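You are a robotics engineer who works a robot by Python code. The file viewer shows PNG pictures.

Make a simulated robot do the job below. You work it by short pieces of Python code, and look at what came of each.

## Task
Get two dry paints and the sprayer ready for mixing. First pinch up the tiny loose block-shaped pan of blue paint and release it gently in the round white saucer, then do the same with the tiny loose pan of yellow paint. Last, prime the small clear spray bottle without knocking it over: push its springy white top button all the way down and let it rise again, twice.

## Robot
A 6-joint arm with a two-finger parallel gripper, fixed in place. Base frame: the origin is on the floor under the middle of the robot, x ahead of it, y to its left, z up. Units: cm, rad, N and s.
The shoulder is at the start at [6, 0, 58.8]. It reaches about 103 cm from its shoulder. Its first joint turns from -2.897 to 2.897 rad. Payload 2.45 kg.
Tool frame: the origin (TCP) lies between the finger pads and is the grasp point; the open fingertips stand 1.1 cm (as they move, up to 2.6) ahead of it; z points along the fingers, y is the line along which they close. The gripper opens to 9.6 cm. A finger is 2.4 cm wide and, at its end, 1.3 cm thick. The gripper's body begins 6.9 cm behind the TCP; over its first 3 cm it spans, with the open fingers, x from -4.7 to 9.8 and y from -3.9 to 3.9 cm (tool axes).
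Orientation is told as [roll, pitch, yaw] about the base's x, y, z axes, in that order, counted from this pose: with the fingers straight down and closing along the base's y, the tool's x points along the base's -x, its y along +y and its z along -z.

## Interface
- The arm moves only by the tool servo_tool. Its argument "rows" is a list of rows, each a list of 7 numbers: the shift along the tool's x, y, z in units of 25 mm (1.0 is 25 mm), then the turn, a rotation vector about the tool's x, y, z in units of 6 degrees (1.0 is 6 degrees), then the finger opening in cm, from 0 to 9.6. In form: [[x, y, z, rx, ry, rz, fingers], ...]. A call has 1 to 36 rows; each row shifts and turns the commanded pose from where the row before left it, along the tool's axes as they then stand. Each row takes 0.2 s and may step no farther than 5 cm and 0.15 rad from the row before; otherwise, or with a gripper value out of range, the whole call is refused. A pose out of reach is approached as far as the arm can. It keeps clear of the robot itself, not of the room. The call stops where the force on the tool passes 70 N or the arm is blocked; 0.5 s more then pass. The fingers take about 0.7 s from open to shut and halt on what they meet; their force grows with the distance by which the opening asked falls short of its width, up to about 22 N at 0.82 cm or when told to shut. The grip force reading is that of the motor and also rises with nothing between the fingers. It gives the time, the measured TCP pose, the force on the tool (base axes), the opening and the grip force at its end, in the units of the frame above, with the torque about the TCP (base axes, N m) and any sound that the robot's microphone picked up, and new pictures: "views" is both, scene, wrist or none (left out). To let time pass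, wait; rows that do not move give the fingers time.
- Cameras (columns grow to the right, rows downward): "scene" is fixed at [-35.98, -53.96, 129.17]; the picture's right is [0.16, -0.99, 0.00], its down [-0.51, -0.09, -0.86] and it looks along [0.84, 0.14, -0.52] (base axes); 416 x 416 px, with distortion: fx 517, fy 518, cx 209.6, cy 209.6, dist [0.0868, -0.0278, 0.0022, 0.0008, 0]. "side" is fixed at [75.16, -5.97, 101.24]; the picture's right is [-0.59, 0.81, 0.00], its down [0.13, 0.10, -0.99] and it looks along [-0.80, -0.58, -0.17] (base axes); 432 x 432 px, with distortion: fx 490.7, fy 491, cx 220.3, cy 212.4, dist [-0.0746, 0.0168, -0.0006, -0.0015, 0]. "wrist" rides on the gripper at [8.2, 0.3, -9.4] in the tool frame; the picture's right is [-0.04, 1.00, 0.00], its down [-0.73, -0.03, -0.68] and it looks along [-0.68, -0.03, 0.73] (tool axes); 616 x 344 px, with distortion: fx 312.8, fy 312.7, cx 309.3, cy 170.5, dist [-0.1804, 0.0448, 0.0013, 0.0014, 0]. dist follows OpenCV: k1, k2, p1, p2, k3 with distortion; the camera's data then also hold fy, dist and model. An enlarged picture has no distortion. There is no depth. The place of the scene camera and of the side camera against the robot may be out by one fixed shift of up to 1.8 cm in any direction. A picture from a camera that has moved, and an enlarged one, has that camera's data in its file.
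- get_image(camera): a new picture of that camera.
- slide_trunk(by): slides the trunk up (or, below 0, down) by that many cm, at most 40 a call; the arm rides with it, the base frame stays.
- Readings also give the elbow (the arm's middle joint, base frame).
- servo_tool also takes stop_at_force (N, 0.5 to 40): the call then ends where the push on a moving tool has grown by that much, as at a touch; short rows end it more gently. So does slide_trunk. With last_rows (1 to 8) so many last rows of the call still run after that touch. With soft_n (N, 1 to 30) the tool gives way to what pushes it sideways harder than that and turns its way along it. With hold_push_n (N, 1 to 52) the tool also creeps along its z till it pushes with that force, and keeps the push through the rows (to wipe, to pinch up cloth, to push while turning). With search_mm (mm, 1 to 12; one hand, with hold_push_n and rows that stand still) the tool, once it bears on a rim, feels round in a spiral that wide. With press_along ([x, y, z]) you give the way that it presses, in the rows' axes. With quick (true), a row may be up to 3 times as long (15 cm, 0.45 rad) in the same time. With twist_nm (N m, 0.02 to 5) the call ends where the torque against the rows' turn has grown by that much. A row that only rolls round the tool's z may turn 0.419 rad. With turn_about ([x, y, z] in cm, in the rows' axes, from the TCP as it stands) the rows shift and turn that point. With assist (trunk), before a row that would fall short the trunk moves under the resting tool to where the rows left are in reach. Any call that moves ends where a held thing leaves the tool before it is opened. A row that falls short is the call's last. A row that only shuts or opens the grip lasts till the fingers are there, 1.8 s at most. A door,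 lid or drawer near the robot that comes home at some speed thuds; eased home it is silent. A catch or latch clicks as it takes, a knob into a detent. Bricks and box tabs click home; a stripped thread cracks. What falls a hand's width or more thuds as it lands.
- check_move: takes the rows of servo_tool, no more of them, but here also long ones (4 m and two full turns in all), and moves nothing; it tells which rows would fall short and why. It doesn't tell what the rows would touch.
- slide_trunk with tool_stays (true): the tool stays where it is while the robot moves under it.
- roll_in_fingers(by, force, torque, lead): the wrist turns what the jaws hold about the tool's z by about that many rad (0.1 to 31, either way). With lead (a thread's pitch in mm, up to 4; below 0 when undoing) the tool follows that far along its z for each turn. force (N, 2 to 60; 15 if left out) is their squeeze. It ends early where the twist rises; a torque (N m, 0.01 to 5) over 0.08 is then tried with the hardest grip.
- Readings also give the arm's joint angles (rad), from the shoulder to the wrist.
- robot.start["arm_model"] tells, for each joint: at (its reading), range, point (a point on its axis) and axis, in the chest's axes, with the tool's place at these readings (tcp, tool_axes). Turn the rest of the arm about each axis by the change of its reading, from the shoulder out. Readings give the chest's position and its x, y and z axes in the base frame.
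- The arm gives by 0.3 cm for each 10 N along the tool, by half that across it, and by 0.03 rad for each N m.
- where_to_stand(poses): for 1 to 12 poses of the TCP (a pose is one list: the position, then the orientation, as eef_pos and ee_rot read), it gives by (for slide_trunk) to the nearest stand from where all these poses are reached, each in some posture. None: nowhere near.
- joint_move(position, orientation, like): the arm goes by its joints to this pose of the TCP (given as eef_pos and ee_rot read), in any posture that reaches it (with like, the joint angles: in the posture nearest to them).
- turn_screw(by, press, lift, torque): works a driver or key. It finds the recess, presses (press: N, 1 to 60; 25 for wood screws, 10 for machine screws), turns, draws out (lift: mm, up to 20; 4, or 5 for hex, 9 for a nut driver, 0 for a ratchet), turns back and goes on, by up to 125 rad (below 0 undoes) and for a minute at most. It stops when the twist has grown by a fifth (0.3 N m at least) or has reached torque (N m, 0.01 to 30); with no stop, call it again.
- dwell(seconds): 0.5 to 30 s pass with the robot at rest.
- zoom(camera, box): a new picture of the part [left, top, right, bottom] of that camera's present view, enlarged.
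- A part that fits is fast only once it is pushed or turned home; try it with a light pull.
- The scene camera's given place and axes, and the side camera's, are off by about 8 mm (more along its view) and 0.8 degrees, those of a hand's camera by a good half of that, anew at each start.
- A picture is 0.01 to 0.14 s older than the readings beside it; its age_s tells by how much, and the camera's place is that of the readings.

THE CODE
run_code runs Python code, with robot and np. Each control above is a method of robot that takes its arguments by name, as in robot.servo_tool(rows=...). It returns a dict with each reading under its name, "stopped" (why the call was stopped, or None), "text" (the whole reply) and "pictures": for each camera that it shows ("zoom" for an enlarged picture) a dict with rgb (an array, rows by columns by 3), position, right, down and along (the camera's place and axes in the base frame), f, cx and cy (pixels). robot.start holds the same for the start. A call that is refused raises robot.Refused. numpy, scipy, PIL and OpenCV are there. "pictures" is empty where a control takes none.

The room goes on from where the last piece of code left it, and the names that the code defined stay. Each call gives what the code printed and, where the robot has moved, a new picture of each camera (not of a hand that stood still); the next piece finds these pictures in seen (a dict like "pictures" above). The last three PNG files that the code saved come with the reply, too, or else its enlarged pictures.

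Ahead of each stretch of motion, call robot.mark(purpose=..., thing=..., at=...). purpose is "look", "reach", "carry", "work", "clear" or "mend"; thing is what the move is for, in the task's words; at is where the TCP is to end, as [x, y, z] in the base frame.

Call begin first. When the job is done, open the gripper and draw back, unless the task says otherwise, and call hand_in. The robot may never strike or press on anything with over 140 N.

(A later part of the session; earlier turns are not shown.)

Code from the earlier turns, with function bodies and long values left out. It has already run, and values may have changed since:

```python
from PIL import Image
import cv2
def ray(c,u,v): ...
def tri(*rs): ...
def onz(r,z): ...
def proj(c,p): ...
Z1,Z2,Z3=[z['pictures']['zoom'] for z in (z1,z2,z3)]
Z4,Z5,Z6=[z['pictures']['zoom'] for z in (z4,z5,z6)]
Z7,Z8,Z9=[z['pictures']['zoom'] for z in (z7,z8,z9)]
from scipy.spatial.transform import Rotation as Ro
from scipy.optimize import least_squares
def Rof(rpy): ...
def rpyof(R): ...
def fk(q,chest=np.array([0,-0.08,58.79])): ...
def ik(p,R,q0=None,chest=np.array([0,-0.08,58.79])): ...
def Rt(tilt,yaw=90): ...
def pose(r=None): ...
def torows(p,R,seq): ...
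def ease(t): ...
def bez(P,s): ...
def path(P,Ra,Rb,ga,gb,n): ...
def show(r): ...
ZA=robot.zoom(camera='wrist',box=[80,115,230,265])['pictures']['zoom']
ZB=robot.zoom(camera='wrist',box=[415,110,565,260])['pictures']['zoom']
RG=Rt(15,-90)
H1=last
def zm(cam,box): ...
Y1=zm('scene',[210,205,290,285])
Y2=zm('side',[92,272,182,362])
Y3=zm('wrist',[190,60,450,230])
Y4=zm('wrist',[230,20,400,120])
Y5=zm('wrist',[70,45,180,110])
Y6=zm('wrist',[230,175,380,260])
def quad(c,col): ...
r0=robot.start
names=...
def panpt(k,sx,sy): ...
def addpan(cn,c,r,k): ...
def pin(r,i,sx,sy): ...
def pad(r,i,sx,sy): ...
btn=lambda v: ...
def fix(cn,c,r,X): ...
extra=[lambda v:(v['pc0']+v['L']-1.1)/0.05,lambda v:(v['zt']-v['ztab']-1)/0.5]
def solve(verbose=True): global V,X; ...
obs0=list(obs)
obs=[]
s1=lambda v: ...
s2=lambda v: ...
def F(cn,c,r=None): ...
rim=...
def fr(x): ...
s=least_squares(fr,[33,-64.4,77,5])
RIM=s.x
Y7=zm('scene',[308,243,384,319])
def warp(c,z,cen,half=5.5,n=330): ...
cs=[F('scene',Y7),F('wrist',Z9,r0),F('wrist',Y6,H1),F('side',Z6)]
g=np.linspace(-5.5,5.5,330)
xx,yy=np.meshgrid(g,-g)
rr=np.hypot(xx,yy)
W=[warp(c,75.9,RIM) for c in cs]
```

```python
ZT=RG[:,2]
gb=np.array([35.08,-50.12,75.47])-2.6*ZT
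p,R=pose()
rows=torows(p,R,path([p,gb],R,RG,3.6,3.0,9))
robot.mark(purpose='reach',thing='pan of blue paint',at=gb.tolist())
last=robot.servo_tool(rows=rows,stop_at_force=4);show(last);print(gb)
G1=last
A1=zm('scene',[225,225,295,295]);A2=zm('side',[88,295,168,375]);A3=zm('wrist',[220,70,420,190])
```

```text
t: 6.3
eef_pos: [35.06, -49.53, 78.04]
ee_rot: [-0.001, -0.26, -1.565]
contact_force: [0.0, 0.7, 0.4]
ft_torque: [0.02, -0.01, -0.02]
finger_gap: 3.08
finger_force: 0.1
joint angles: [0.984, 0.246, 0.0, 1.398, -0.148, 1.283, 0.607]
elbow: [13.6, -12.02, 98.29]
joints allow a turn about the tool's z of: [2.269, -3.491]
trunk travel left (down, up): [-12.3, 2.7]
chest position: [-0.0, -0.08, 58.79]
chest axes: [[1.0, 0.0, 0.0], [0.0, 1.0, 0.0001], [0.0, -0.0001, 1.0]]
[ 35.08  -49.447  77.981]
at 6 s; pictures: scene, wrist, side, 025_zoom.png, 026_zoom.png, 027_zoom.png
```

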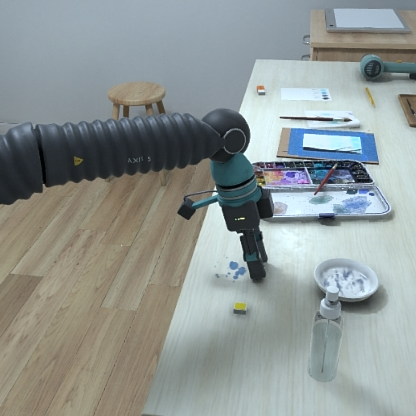

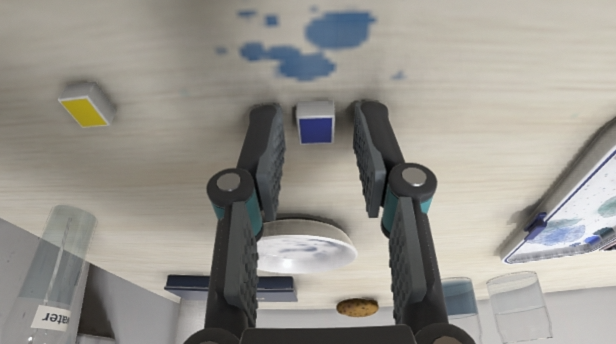

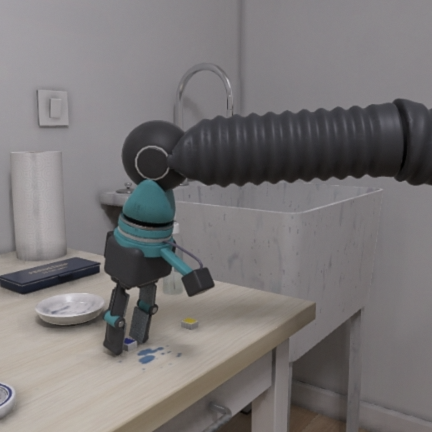

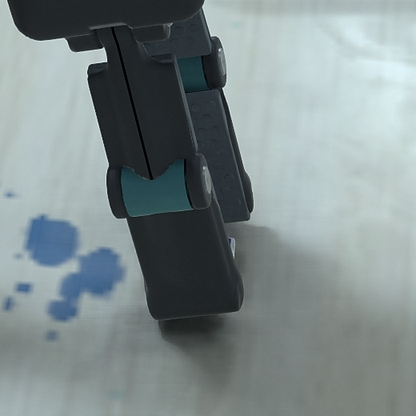

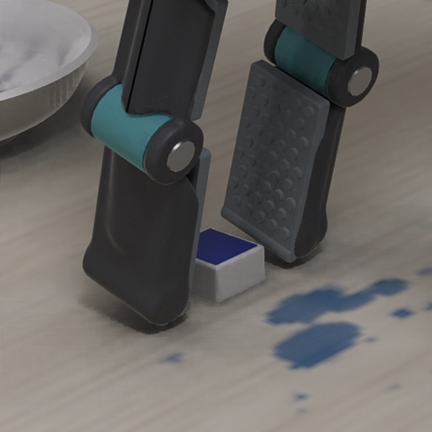

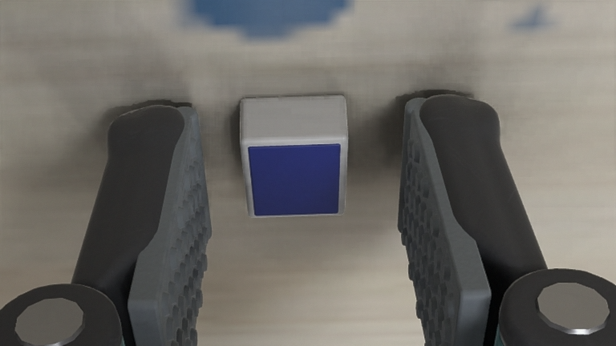

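```python
last=robot.servo_tool(rows=[[0,-0.04,0,0,0,0,2.4],[0,0,0,0,0,0,1.8],[0,0,0,0,0,0,1.0],[0,0,0,0,0,0,1.0]]);show(last)
G2=last
A2=zm('side',[88,295,168,375]);A3=zm('wrist',[220,70,420,190])
```

```text
t: 8.1
eef_pos: [35.03, -49.59, 77.83]
ee_rot: [-0.001, -0.258, -1.565]
contact_force: [-0.5, 0.7, 0.9]
mean force: [0.11, 0.29, 0.37]
ft_torque: [0.0, 0.01, -0.02]
finger_gap: 1.59
finger_force: 14.0
joint angles: [0.986, 0.246, 0.0, 1.398, -0.147, 1.283, 0.604]
elbow: [13.6, -12.02, 98.29]
joints allow a turn about the tool's z of: [2.269, -3.491]
trunk travel left (down, up): [-12.3, 2.7]
chest position: [-0.0, -0.08, 58.79]
chest axes: [[1.0, 0.0, 0.0], [0.0, 1.0, 0.0001], [0.0, -0.0001, 1.0]]
at 8 s; pictures: scene, wrist, side, 030_zoom.png, 031_zoom.png
```

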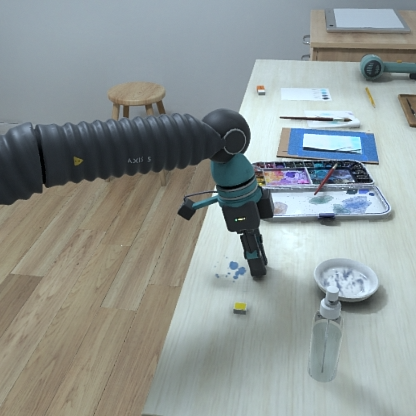

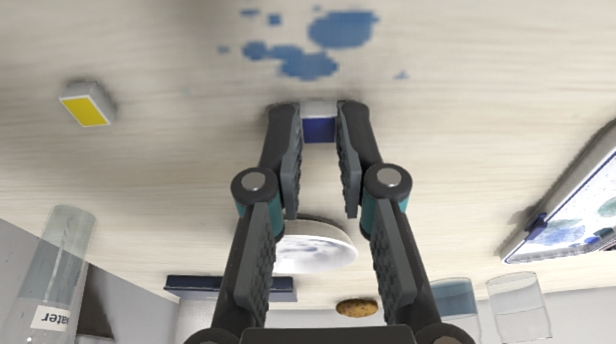

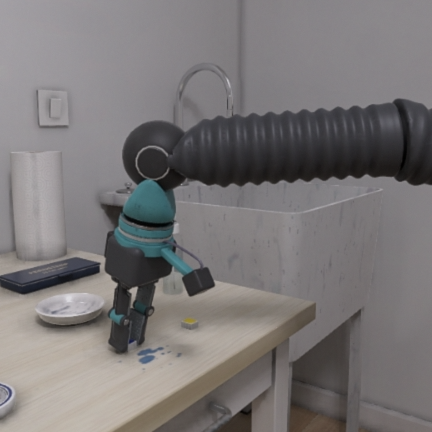

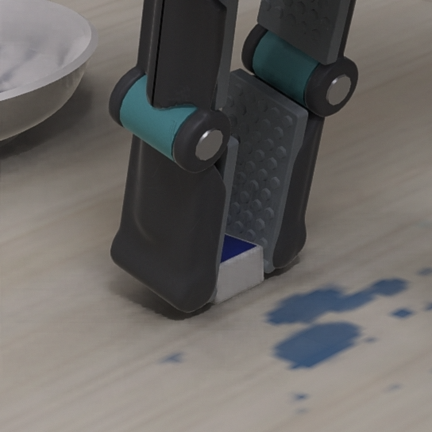

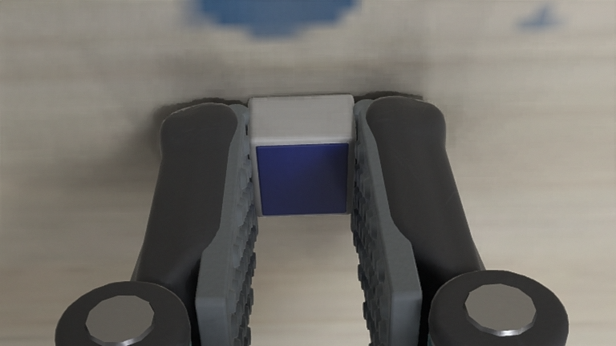

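```python
p=np.array([35.02,-49.55,77.94]);R=pose()[1]
placeB=p+np.array([33.07-35.09,-65.40+50.08,0.63])
e=placeB+[0,0,0.7]
rows=torows(p,R,path([p,p+[0,0,6.5],e+[0,0,5.5],e],R,R,1.0,1.0,16))
c=robot.check_move(rows=rows);print(c['text'])
if 'every row' in c['text']:
    robot.mark(purpose='carry',thing='pan of blue paint',at=placeB.tolist())
    last=robot.servo_tool(rows=rows);show(last);print(e)
    C1=last
    A1=zm('scene',[305,230,390,315]);A2=zm('side',[25,255,115,345]);A3=zm('wrist',[190,20,450,190])
```

```text
every row is in reach
t: 11.6
eef_pos: [32.93, -64.84, 79.31]
ee_rot: [0.001, -0.265, -1.563]
contact_force: [0.3, 1.3, 0.1]
ft_torque: [0.03, 0.02, 0.02]
finger_gap: 1.59
finger_force: 14.0
joint angles: [1.145, 0.628, 0.0, 0.768, -0.106, 1.503, 0.415]
elbow: [17.1, -25.08, 90.15]
joints allow a turn about the tool's z of: [2.443, -3.316]
trunk travel left (down, up): [-12.3, 2.7]
chest position: [-0.0, -0.09, 58.79]
chest axes: [[1.0, 0.0, -0.0001], [0.0, 1.0, 0.0003], [0.0001, -0.0003, 1.0]]
[ 33.   -64.87  79.27]
at 12 s; pictures: scene, wrist, side, 035_zoom.png, 036_zoom.png, 037_zoom.png
```

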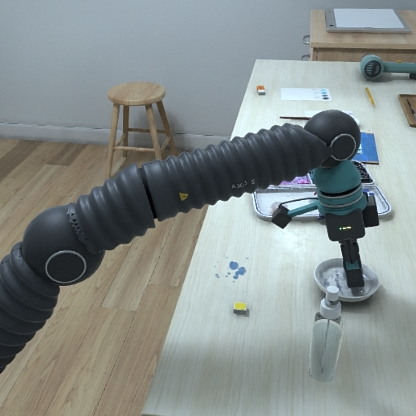

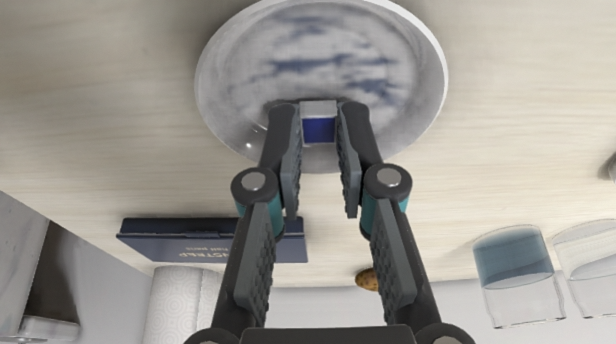

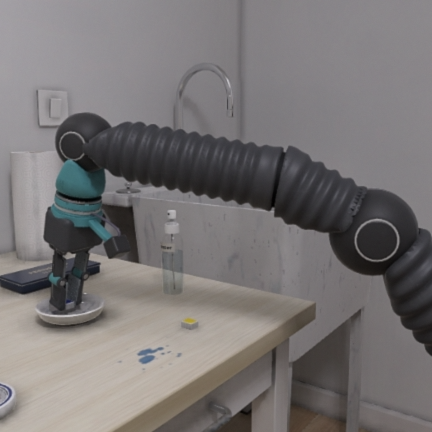

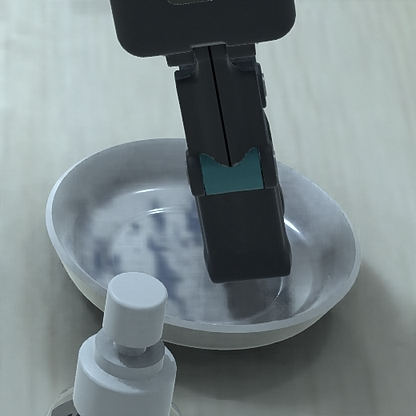

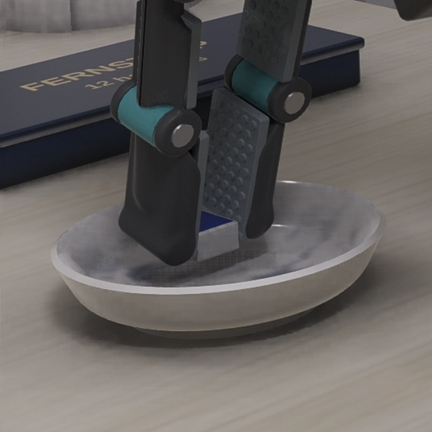

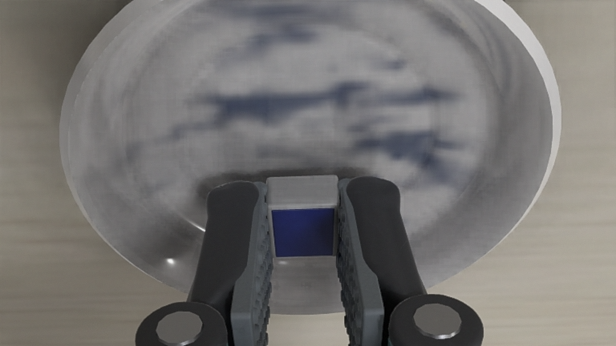

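```python
def vrows(dzs,g,R=None):
    R=pose()[1] if R is None else R
    return [[*map(float,R.T@np.array([0,0,dz])/2.5),0,0,0,g] for dz in dzs]
last=robot.servo_tool(rows=vrows([-0.15,-0.15,-0.12,-0.1,-0.08,-0.06,-0.06,-0.05,-0.05],1.0)+[[0,0,0,0,0,0,1.0]]*2,stop_at_force=2.5);show(last)
A2=zm('side',[25,255,115,345]);A3=zm('wrist',[220,70,420,190])
```

```text
t: 14.1
eef_pos: [32.9, -64.85, 78.71]
ee_rot: [0.001, -0.263, -1.563]
contact_force: [0.3, 0.4, 1.5]
ft_torque: [-0.01, 0.03, 0.0]
finger_gap: 1.59
finger_force: 13.6
joint angles: [1.145, 0.621, 0.0, 0.798, -0.106, 1.48, 0.419]
elbow: [17.62, -25.01, 90.15]
joints allow a turn about the tool's z of: [2.443, -3.316]
trunk travel left (down, up): [-12.3, 2.7]
chest position: [-0.0, -0.08, 58.78]
chest axes: [[1.0, 0.0, 0.0], [0.0, 1.0, 0.0002], [0.0, -0.0002, 1.0]]
stopped in row 10: the force on the tool changed by as much as was asked; the commanded pose now lies on the row's line, as far along as the tool got
at 14 s; pictures: scene, wrist, side, 040_zoom.png, 041_zoom.png
```

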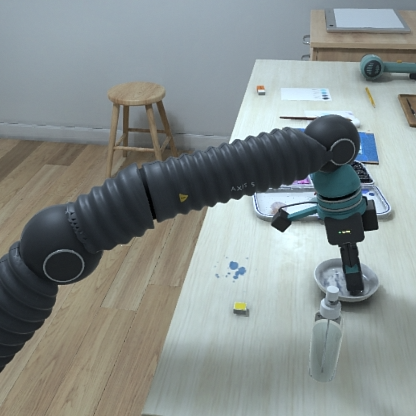

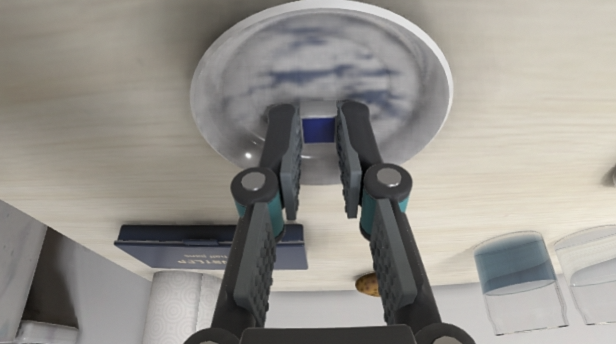

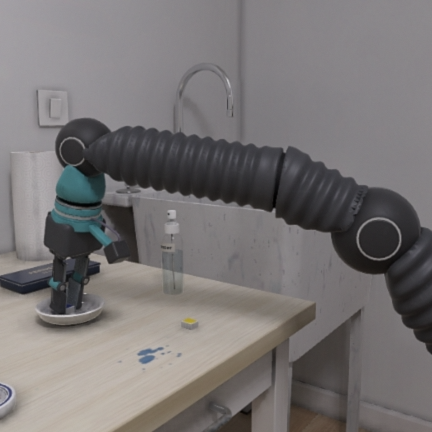

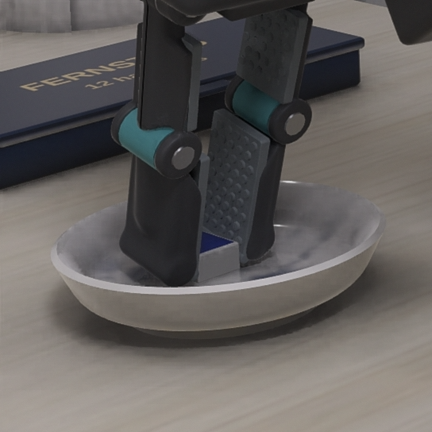

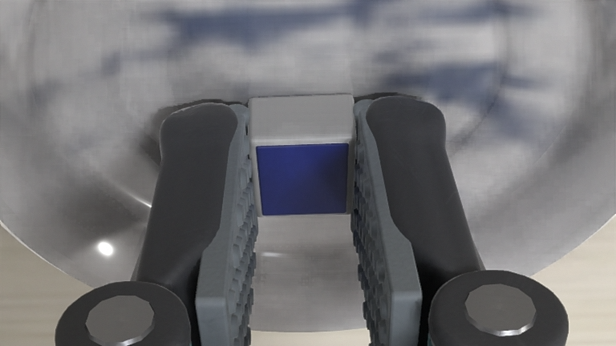

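```python
p,R=np.array([32.95,-64.86,78.65]),pose()[1]
gy=np.array([25.07,-47.55,77.98]);e=gy+[0,0,1.8]
seq=path([p,p+[0,0,7.5],e+[0,0,5.5],e],R,R,2.5,3.0,16)
rows=torows(p,R,seq)
robot.mark(purpose='clear',thing='pan of blue paint',at=p.tolist())
last=robot.servo_tool(rows=[[0,0,0,0,0,0,1.8],[0,0,0,0,0,0,2.5]]);print(last['finger_gap'],last['contact_force'],last['stopped'])
if last['finger_gap']>2.2:
    robot.mark(purpose='reach',thing='pan of yellow paint',at=gy.tolist())
    last=robot.servo_tool(rows=rows);show(last);print(e)
    H2=last
    B1=zm('scene',[305,240,390,325]);B2=zm('side',[150,265,230,345]);B3=zm('wrist',[220,60,420,180])
    q=quad(B3,'y');print(np.mean([onz(ray(F('wrist',B3,H2),*u),V['zt']) for u in q],0))
```

```text
2.5 [0.2, -0.3, 0.1] None
t: 18.8
eef_pos: [25.08, -47.5, 79.62]
ee_rot: [0.001, -0.266, -1.566]
contact_force: [-0.1, -0.3, -0.3]
ft_torque: [-0.02, 0.0, 0.06]
finger_gap: 2.85
finger_force: 0.1
joint angles: [1.143, 0.079, 0.0, 1.567, -0.112, 1.251, 0.443]
elbow: [9.16, -6.4, 99.91]
joints allow a turn about the tool's z of: [2.443, -3.316]
trunk travel left (down, up): [-12.3, 2.7]
chest position: [-0.0, -0.08, 58.79]
chest axes: [[1.0, 0.0, 0.0], [0.0, 1.0, 0.0001], [0.0, -0.0001, 1.0]]
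[ 25.07 -47.55  79.78]
[ 25.157 -48.115  75.851]
at 19 s; pictures: scene, wrist, side, 045_zoom.png, 046_zoom.png, 047_zoom.png
```

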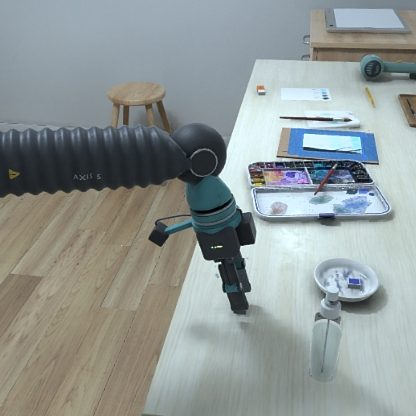

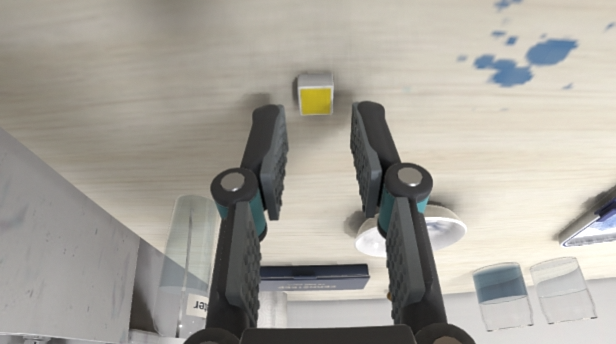

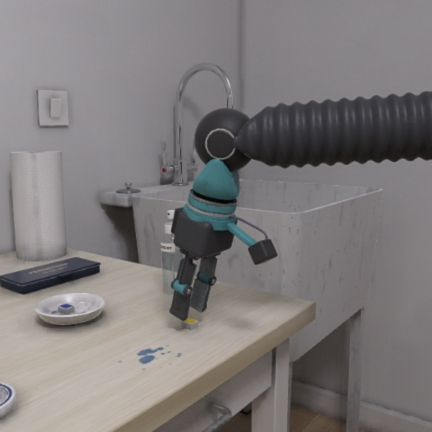

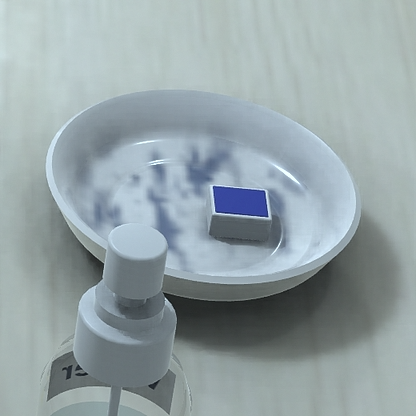

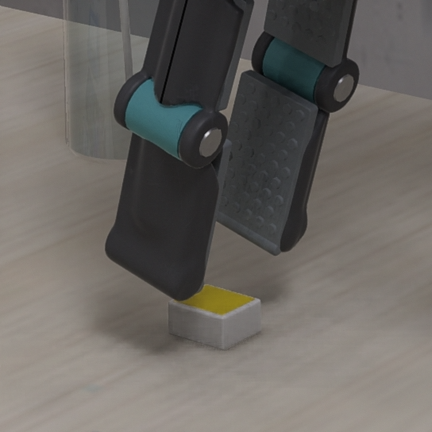

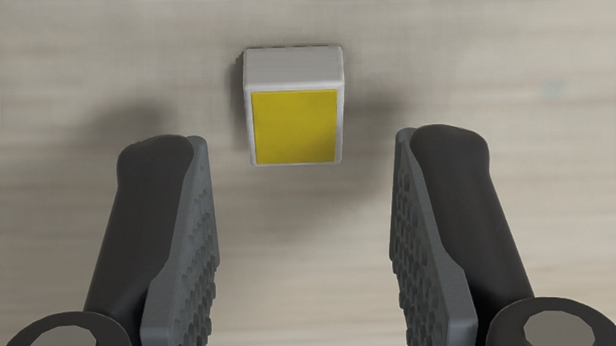

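```python
for r in (r0,H1,G1,G2,C1,H2): print(r['eef_pos'],fk(r['joint angles'])[0])
print('cam',B3['position']-pose(H2)[1]@np.array([8.25,0.32,-9.33]))
print('blue now',np.mean([onz(ray(F('scene',B1),*u),V['zt']+0.66) for u in quad(B1,'b')],0))
p=np.array([25.08,-47.5,79.72]);R=pose()[1]
gy=np.array([25.02,-47.53,77.98])
last=robot.servo_tool(rows=torows(p,R,path([p,gy],R,R,2.85,2.85,6)),stop_at_force=4);show(last)
if last['stopped'] is None:
    last=robot.servo_tool(rows=[[0,0,0,0,0,0,g] for g in (2.3,1.8,1.0)]);show(last)
G3=last
A2=zm('side',[150,275,230,355]);A3=zm('wrist',[220,70,420,190]);B4=zm('wrist',[120,185,260,344])
```

```text
[21.03, -30.35, 98.13] [ 20.903 -30.404  98.11 ]
[35.1, -48.42, 81.15] [ 35.104 -48.469  81.105]
[35.06, -49.53, 78.04] [ 35.143 -49.562  77.946]
[35.03, -49.59, 77.83] [ 35.061 -49.608  77.943]
[32.93, -64.84, 79.31] [ 32.828 -64.888  79.354]
[25.08, -47.5, 79.62] [ 25.122 -47.679  79.701]
cam [ 25.239 -47.644  79.687]
blue now [ 33.091 -65.349  76.511]
t: 20.3
eef_pos: [24.92, -47.6, 77.8]
ee_rot: [0.002, -0.266, -1.565]
contact_force: [-0.5, 1.5, -0.4]
ft_torque: [0.01, 0.01, 0.03]
finger_gap: 2.85
finger_force: 0.1
joint angles: [1.145, 0.077, 0.0, 1.614, -0.113, 1.208, 0.449]
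elbow: [8.86, -6.46, 100.01]
joints allow a turn about the tool's z of: [2.443, -3.316]
trunk travel left (down, up): [-12.3, 2.7]
chest position: [-0.0, -0.08, 58.79]
chest axes: [[1.0, 0.0, 0.0], [0.0, 1.0, 0.0001], [0.0, -0.0001, 1.0]]
t: 22.0
eef_pos: [24.92, -47.63, 77.85]
ee_rot: [0.002, -0.266, -1.565]
contact_force: [-0.4, 0.2, 0.5]
mean force: [-0.1, -0.01, 0.21]
ft_torque: [0.02, 0.01, 0.03]
finger_gap: 1.6
finger_force: 14.0
joint angles: [1.145, 0.077, 0.0, 1.613, -0.113, 1.21, 0.449]
elbow: [9.02, -6.9, 100.19]
joints allow a turn about the tool's z of: [2.443, -3.316]
trunk travel left (down, up): [-12.3, 2.7]
chest position: [-0.0, -0.08, 58.79]
chest axes: [[1.0, 0.0, 0.0], [0.0, 1.0, 0.0001], [0.0, -0.0001, 1.0]]
at 22 s; pictures: scene, wrist, side, 051_zoom.png, 052_zoom.png, 053_zoom.png
```

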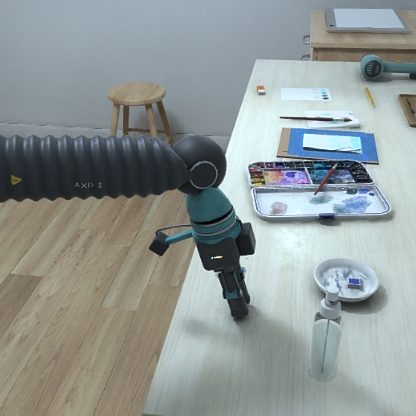

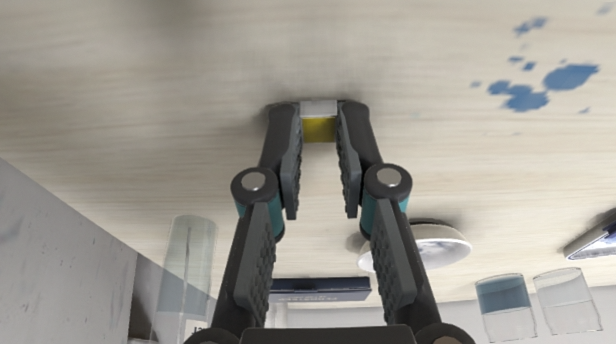

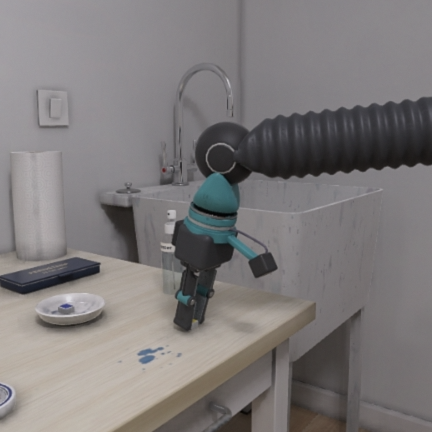

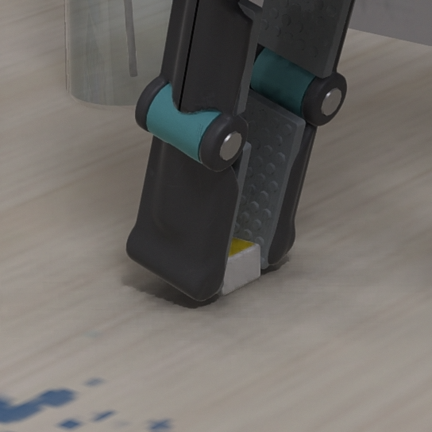

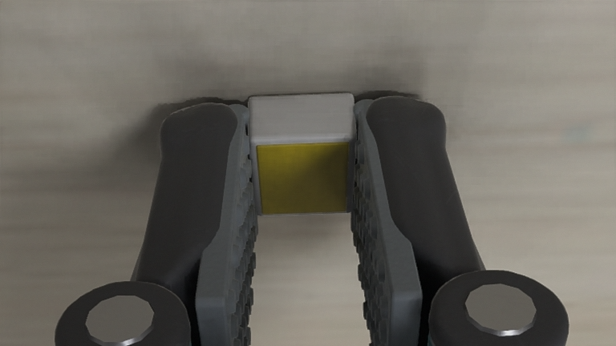

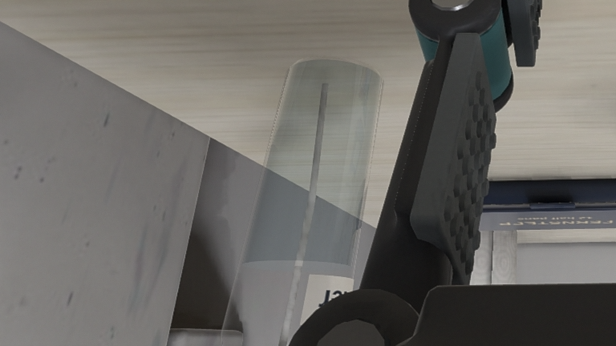

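```python
p=np.array([25.0,-47.6,77.92]);R=pose()[1]
placeY=p+np.array([33.07-25.14,-62.70+48.10,0.65])
e=placeY+[0,0,0.7]
rows=torows(p,R,path([p,p+[0,0,6.5],e+[0,0,6.5],e],R,R,1.0,1.0,16))
robot.mark(purpose='carry',thing='pan of yellow paint',at=placeY.tolist())
last=robot.servo_tool(rows=rows);show(last);print(e)
C2=last
A1=zm('scene',[305,230,390,315]);A2=zm('side',[25,255,115,345]);A3=zm('wrist',[190,30,450,200])
```

```text
t: 25.7
eef_pos: [32.85, -62.13, 79.38]
ee_rot: [0.002, -0.266, -1.565]
contact_force: [0.5, 0.2, -0.9]
ft_torque: [0.01, -0.02, 0.02]
finger_gap: 1.6
finger_force: 13.3
joint angles: [1.126, 0.536, 0.0, 0.925, -0.112, 1.44, 0.44]
elbow: [16.87, -22.31, 92.49]
joints allow a turn about the tool's z of: [2.443, -3.316]
trunk travel left (down, up): [-12.3, 2.7]
chest position: [-0.0, -0.09, 58.79]
chest axes: [[1.0, 0.0, -0.0001], [0.0, 1.0, 0.0002], [0.0001, -0.0002, 1.0]]
[ 32.93 -62.2   79.27]
at 26 s; pictures: scene, wrist, side, 056_zoom.png, 057_zoom.png, 058_zoom.png
```

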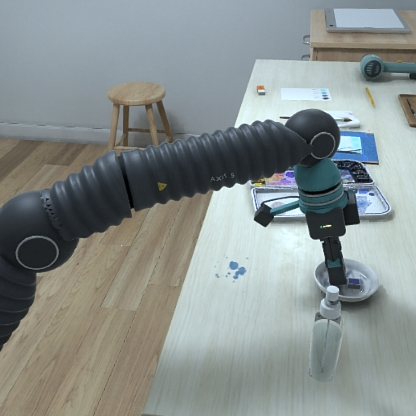

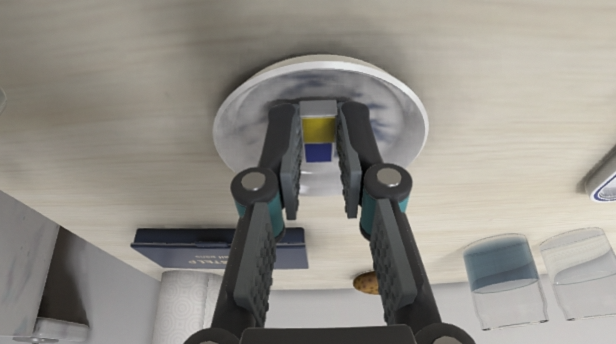

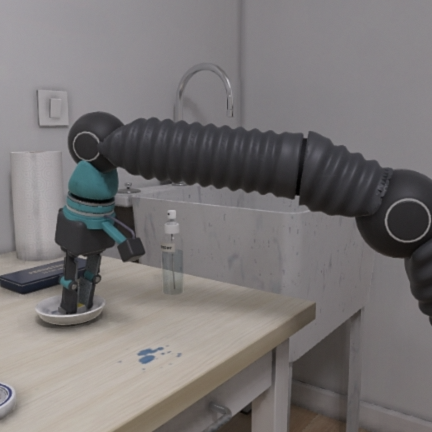

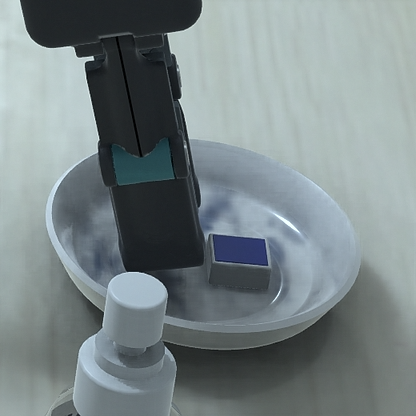

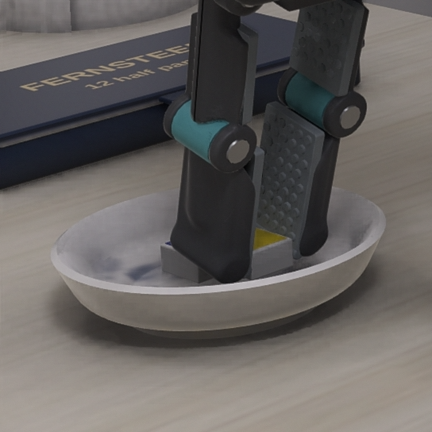

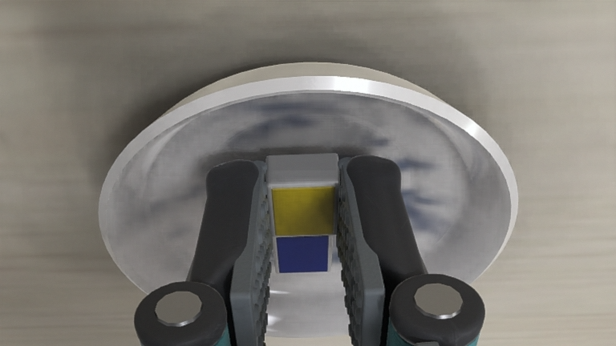

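```python
last=robot.servo_tool(rows=vrows([-0.15,-0.15,-0.12,-0.1,-0.08,-0.06,-0.06,-0.06,-0.05,-0.05],1.0)+[[0,0,0,0,0,0,1.0]]*2,stop_at_force=2.5);show(last)
A2=zm('side',[25,255,115,345]);A3=zm('wrist',[220,50,420,170]);T1=zm('side',[136,196,208,268])
```

```text
t: 28.0
eef_pos: [32.98, -62.2, 78.65]
ee_rot: [0.002, -0.266, -1.565]
contact_force: [-0.3, 1.5, 1.3]
ft_torque: [0.01, 0.0, 0.01]
finger_gap: 1.6
finger_force: 13.4
joint angles: [1.126, 0.531, 0.0, 0.951, -0.112, 1.419, 0.443]
elbow: [16.35, -22.26, 92.72]
joints allow a turn about the tool's z of: [2.443, -3.316]
trunk travel left (down, up): [-12.3, 2.7]
chest position: [-0.0, -0.08, 58.78]
chest axes: [[1.0, 0.0, 0.0], [0.0, 1.0, 0.0001], [0.0, -0.0001, 1.0]]
stopped in row 9: the force on the tool changed by as much as was asked; the commanded pose now lies on the row's line, as far along as the tool got
at 28 s; pictures: scene, wrist, side, 061_zoom.png, 062_zoom.png, 063_zoom.png
```

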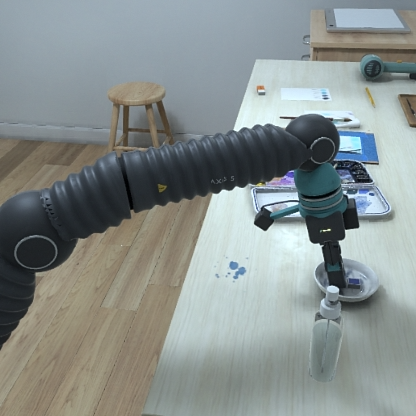

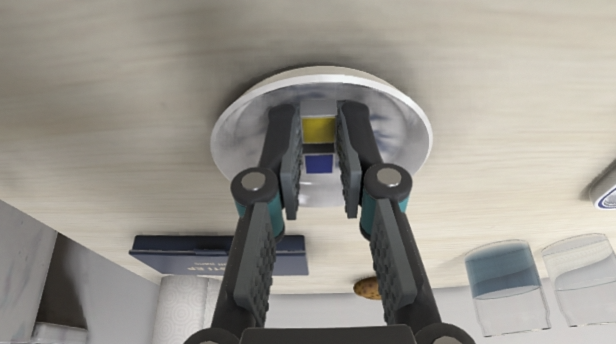

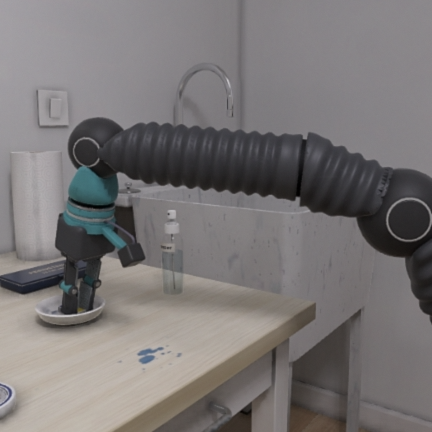

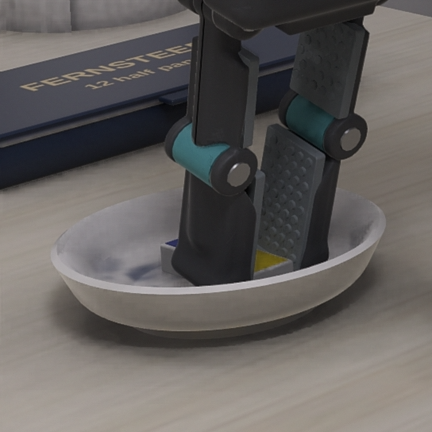

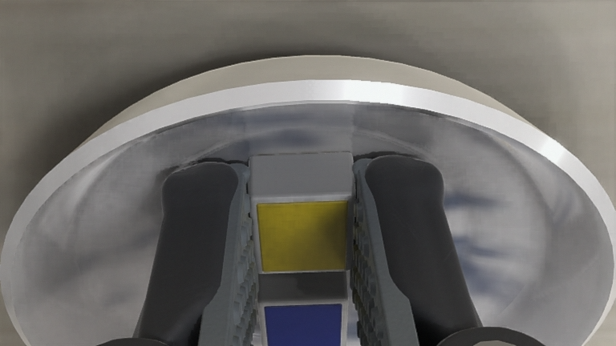

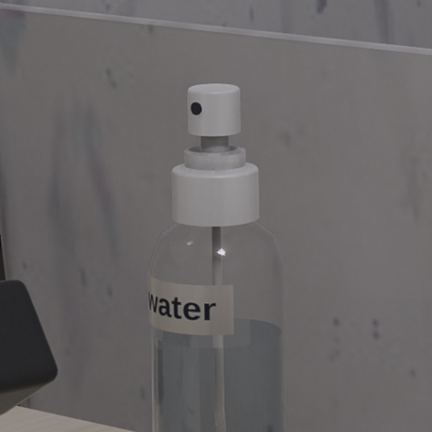

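```python
RB=Rt(20,-90)
BT=np.array([15.2,-60.03,89.05]);cp=np.array([1.1,0,2.57])
touch=BT+[0,0.08,0]-RB@cp
p=np.array([32.93,-62.2,78.63]);R=pose()[1];e=touch+[0,0,1.3]
seq=path([p,p+[0,1.0,9],e+[9,3,2],e+[0,0,2.5],e],R,RB,0,0,22)
seq=[(a,b,float(np.clip(2.4-(a[2]-82.5)*0.3,0,2.4))) for a,b,g in seq]
q=last['joint angles']
for a,b,g in seq:
    q,er=ik(a,b,q);print(a,round(g,2),q,round(er,2))
rows=torows(p,R,seq);print(robot.check_move(rows=rows)['text'],touch)
```

```text
[ 32.928 -62.175  78.846] 2.4 [ 1.126  0.53   0.     0.949 -0.112  1.421  0.442] 0.0
[ 32.902 -62.097  79.463] 2.4 [ 1.125  0.53   0.     0.931 -0.112  1.437  0.441] 0.0
[ 32.8   -61.955  80.43 ] 2.4 [ 1.125  0.53   0.     0.906 -0.113  1.46   0.438] 0.0
[ 32.555 -61.736  81.686] 2.4 [ 1.127  0.529  0.     0.875 -0.114  1.489  0.434] 0.0
[ 32.102 -61.44   83.162] 2.2 [ 1.131  0.525  0.     0.842 -0.114  1.522  0.426] 0.0
[ 31.391 -61.076  84.781] 1.72 [ 1.138  0.519  0.     0.809 -0.114  1.556  0.415] 0.0
[ 30.397 -60.671  86.462] 1.21 [ 1.15   0.509  0.     0.779 -0.113  1.59   0.399] 0.0
[ 29.124 -60.261  88.12 ] 0.71 [ 1.166  0.498  0.     0.753 -0.111  1.621  0.38 ] 0.0
[ 27.608 -59.887  89.678] 0.25 [ 1.187  0.485  0.     0.731 -0.108  1.649  0.357] 0.0
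[ 25.911 -59.586  91.066] 0.0 [ 1.212  0.471  0.     0.713 -0.103  1.672  0.33 ] 0.0
[ 24.116 -59.384  92.231] 0.0 [ 1.24   0.459  0.     0.7   -0.097  1.689  0.302] 0.0
[ 22.317 -59.295  93.14 ] 0.0 [ 1.27   0.448  0.     0.693 -0.091  1.7    0.273] 0.0
[ 20.609 -59.31   93.781] 0.0 [ 1.299  0.439  0.     0.69  -0.084  1.705  0.246] 0.0
[ 19.077 -59.41   94.163] 0.0 [ 1.326  0.43   0.     0.693 -0.077  1.703  0.221] 0.0
[ 17.787 -59.561  94.315] 0.0 [ 1.35   0.423  0.     0.702 -0.071  1.695  0.2  ] 0.0
[ 16.775 -59.728  94.28 ] 0.0 [ 1.368  0.415  0.     0.717 -0.066  1.682  0.183] 0.0
[ 16.049 -59.879  94.111] 0.0 [ 1.382  0.407  0.     0.736 -0.062  1.666  0.172] 0.0
[ 15.586 -59.994  93.866] 0.0 [ 1.39   0.398  0.     0.757 -0.06   1.649  0.165] 0.0
[ 15.334 -60.064  93.6  ] 0.0 [ 1.395  0.391  0.     0.778 -0.059  1.633  0.162] 0.0
[ 15.229 -60.095  93.364] 0.0 [ 1.397  0.384  0.     0.796 -0.059  1.619  0.161] 0.0
[ 15.202 -60.104  93.201] 0.0 [ 1.397  0.38   0.     0.808 -0.059  1.61   0.161] 0.0
[ 15.2   -60.105  93.141] 0.0 [ 1.397  0.378  0.     0.812 -0.059  1.607  0.161] 0.0
every row is in reach [ 15.2   -60.105  91.841]
at 28 s; pictures: scene, wrist, side
```

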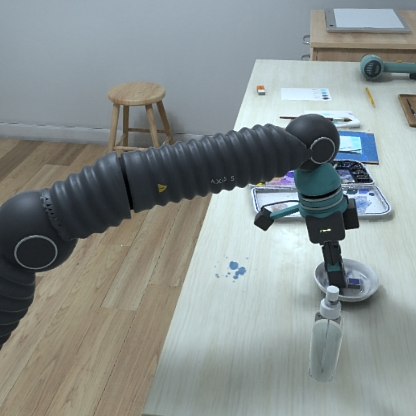

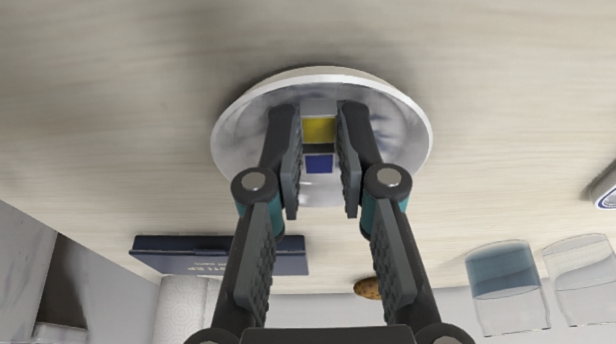

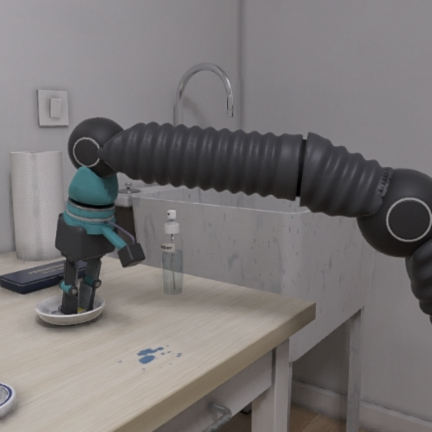

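```python
robot.mark(purpose='clear',thing='pan of yellow paint',at=p.tolist())
last=robot.servo_tool(rows=[[0,0,0,0,0,0,1.8],[0,0,0,0,0,0,2.4]]);print(last['finger_gap'],last['contact_force'],last['stopped'])
if last['finger_gap']>2.1:
    robot.mark(purpose='reach',thing='top button of the spray bottle',at=touch.tolist())
    last=robot.servo_tool(rows=rows);show(last);print(e)
    H3=last
    D1=zm('scene',[298,250,368,320]);D2=zm('side',[136,172,208,244]);D3=zm('wrist',[240,50,400,150])
```

```text
2.44 [0.5, 1.4, -0.2] None
t: 33.9
eef_pos: [15.1, -60.04, 93.2]
ee_rot: [0.002, -0.351, -1.571]
contact_force: [-1.0, -0.3, -0.2]
ft_torque: [0.05, -0.01, 0.01]
finger_gap: 0.01
finger_force: 18.7
joint angles: [1.398, 0.375, 0.0, 0.817, -0.056, 1.604, 0.161]
elbow: [9.23, -18.6, 95.93]
joints allow a turn about the tool's z of: [2.793, -3.142]
trunk travel left (down, up): [-12.3, 2.7]
chest position: [-0.0, -0.09, 58.79]
chest axes: [[1.0, 0.0, 0.0], [0.0, 1.0, 0.0003], [0.0, -0.0003, 1.0]]
[ 15.2   -60.105  93.141]
at 34 s; pictures: scene, wrist, side, 069_zoom.png, 070_zoom.png, 071_zoom.png
```

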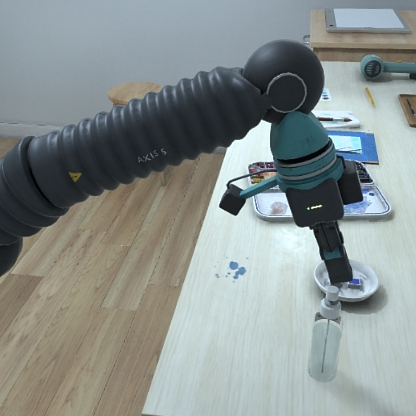

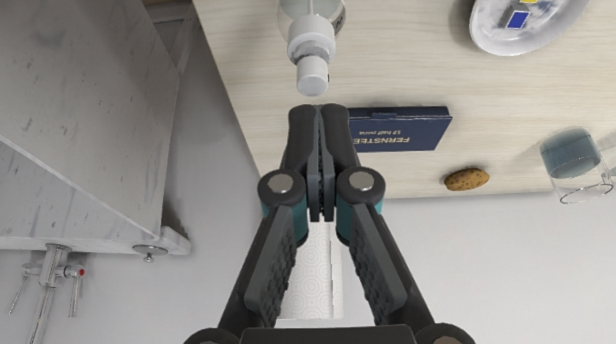

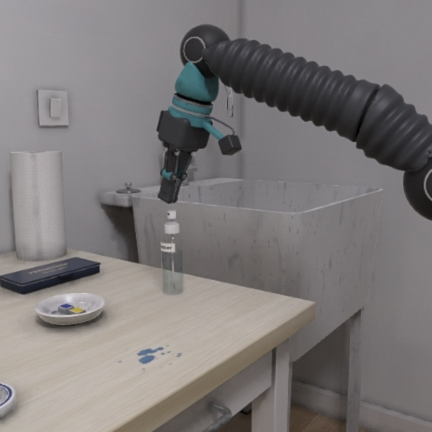

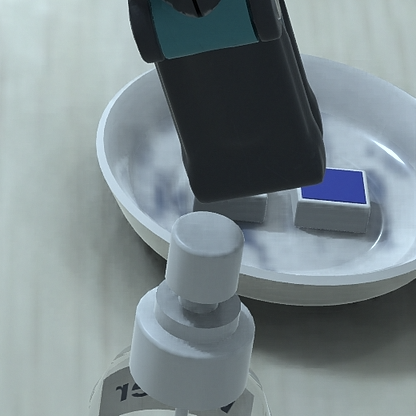

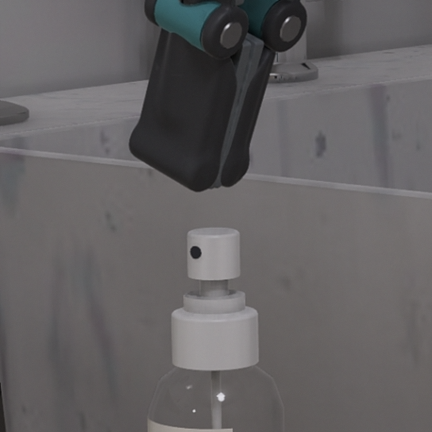

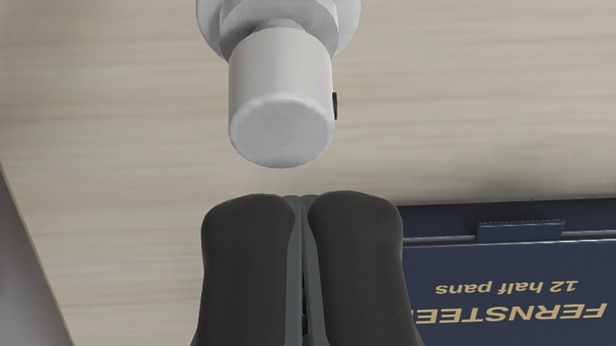

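```python
cw,cs_,cd=F('wrist',D3,H3),F('scene',D1),F('side',D2)
b,eb=tri(ray(cw,282,132),ray(cs_,208,233),ray(cd,213.5,232));print('button',b,eb)
t,et=tri(ray(cw,301,196),ray(cd,215,187));print('tip edge',t,et)
p,R=pose();c=p+R@cp;print(c,proj(cw,c),proj(cs_,c),proj(cd,c))
print(tri(ray(cw,282,132),ray(cd,213.5,232)))
```

```text
button [ 15.009 -60.124  89.088] [0.11, 0.1, 0.1]
tip edge [ 15.125 -60.037  90.294] [0.01, 0.01]
[ 15.105 -59.891  90.408] [299.742 196.246] [207.013 180.803] [219.381 183.311]
(array([ 14.906, -60.309,  88.977]), [0.01, 0.01])
at 34 s; pictures: none, as the robot has not moved
```

```python
p,R=pose()
t0=p+[-0.2,-0.17,-1.32]
seq=[(p+np.array(d),R,0) for d in [(-0.05,-0.04,-0.12),(-0.13,-0.11,-0.4),(-0.19,-0.16,-0.75),(-0.2,-0.17,-1.05),(-0.2,-0.17,-1.28),(-0.2,-0.17,-1.46),(-0.2,-0.17,-1.62),(-0.2,-0.17,-1.76),(-0.2,-0.17,-1.87)]]
still=[[0,0,0,0,0,0,0]]
robot.mark(purpose='work',thing='top button of the spray bottle',at=(t0-[0,0,0.6]).tolist())
last=robot.servo_tool(rows=torows(p,R,seq)+still*2,stop_at_force=30);show(last)
P1=last
E1=zm('scene',[298,250,368,320]);E2=zm('side',[136,172,208,244]);E3=zm('wrist',[240,50,400,150])
```

```text
t: 36.3
eef_pos: [14.94, -60.09, 91.73]
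ee_rot: [0.002, -0.355, -1.574]
contact_force: [-0.6, -1.3, 9.3]
mean force: [0.18, -0.83, 9.18]
ft_torque: [0.0, 0.02, 0.02]
finger_gap: 0.01
finger_force: 15.9
joint angles: [1.403, 0.347, 0.0, 0.902, -0.054, 1.541, 0.161]
elbow: [8.77, -17.74, 96.71]
joints allow a turn about the tool's z of: [2.793, -3.142]
trunk travel left (down, up): [-12.3, 2.7]
chest position: [-0.0, -0.06, 58.79]
chest axes: [[1.0, 0.0, 0.0001], [0.0, 1.0, -0.0002], [-0.0001, 0.0002, 1.0]]
at 36 s; pictures: scene, wrist, side, 074_zoom.png, 075_zoom.png, 076_zoom.png
```

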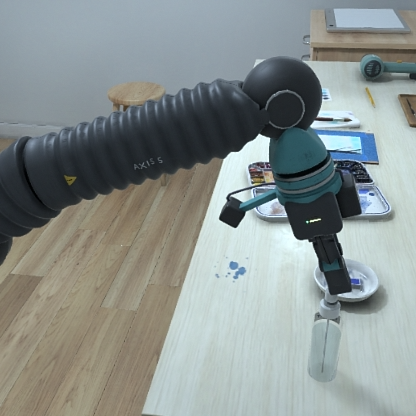

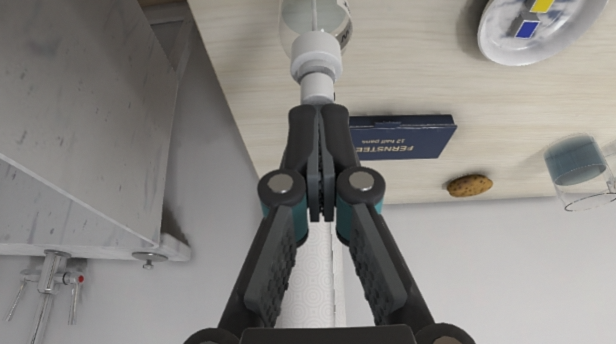

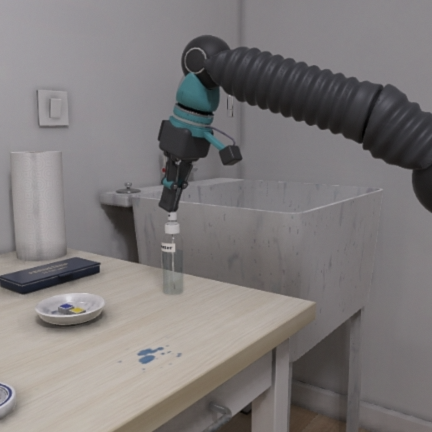

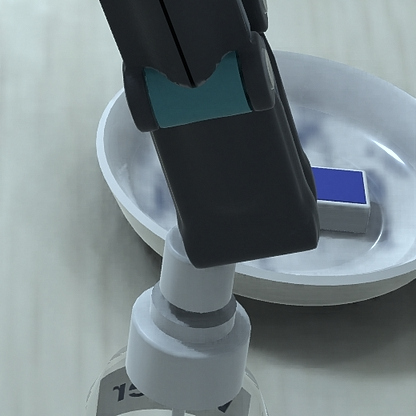

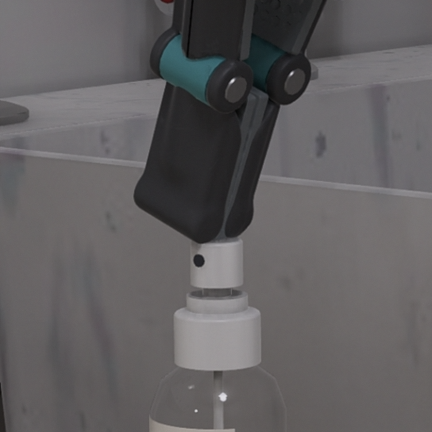

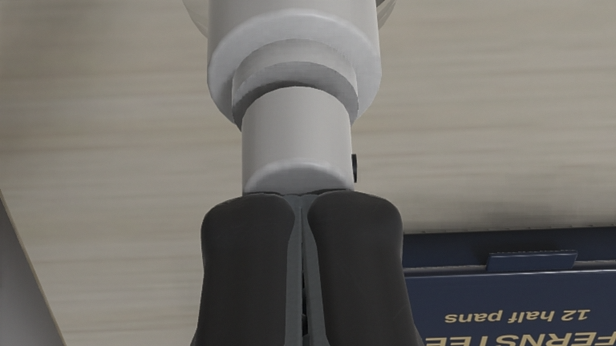

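```python
def brows(ds,g=0,R=None):
    R=pose()[1] if R is None else R
    return [[*map(float,R.T@np.array(d,float)/2.5),0,0,0,g] for d in ds]
def nozzle(c):
    im=c['rgb'].astype(float).mean(2)[243:300,186:212]
    n,l,st,ce=cv2.connectedComponentsWithStats((im<60).astype(np.uint8))
    return [(ce[i]+[186,243],st[i,4]) for i in range(1,n)]
print(nozzle(D2),nozzle(E2))
last=robot.servo_tool(rows=brows([(0,-0.035,-0.12)]*5)+still*2,stop_at_force=25);show(last)
P2=last
E1=zm('scene',[298,250,368,320]);E2=zm('side',[136,172,208,244]);E3=zm('wrist',[240,50,400,150]);print(nozzle(E2))
```

```text
[(array([195.204, 252.   ]), np.int32(93))] [(array([199.5, 243. ]), np.int32(2)), (array([198.354, 260.188]), np.int32(96))]
t: 37.9
eef_pos: [15.01, -60.18, 91.38]
ee_rot: [0.002, -0.357, -1.574]
contact_force: [0.0, -0.2, 15.0]
mean force: [-0.62, 0.35, 13.76]
ft_torque: [0.04, 0.01, 0.0]
finger_gap: 0.01
finger_force: 15.9
joint angles: [1.403, 0.347, 0.0, 0.913, -0.054, 1.531, 0.161]
elbow: [8.77, -17.74, 96.71]
joints allow a turn about the tool's z of: [2.793, -3.142]
trunk travel left (down, up): [-12.3, 2.7]
chest position: [-0.01, -0.05, 58.79]
chest axes: [[1.0, 0.0, 0.0002], [0.0, 1.0, -0.0005], [-0.0002, 0.0005, 1.0]]
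heard: click
[(array([198.599, 247.273]), np.int32(242)), (array([195.031, 270.573]), np.int32(96))]
at 38 s; pictures: scene, wrist, side, 079_zoom.png, 080_zoom.png, 081_zoom.png
```

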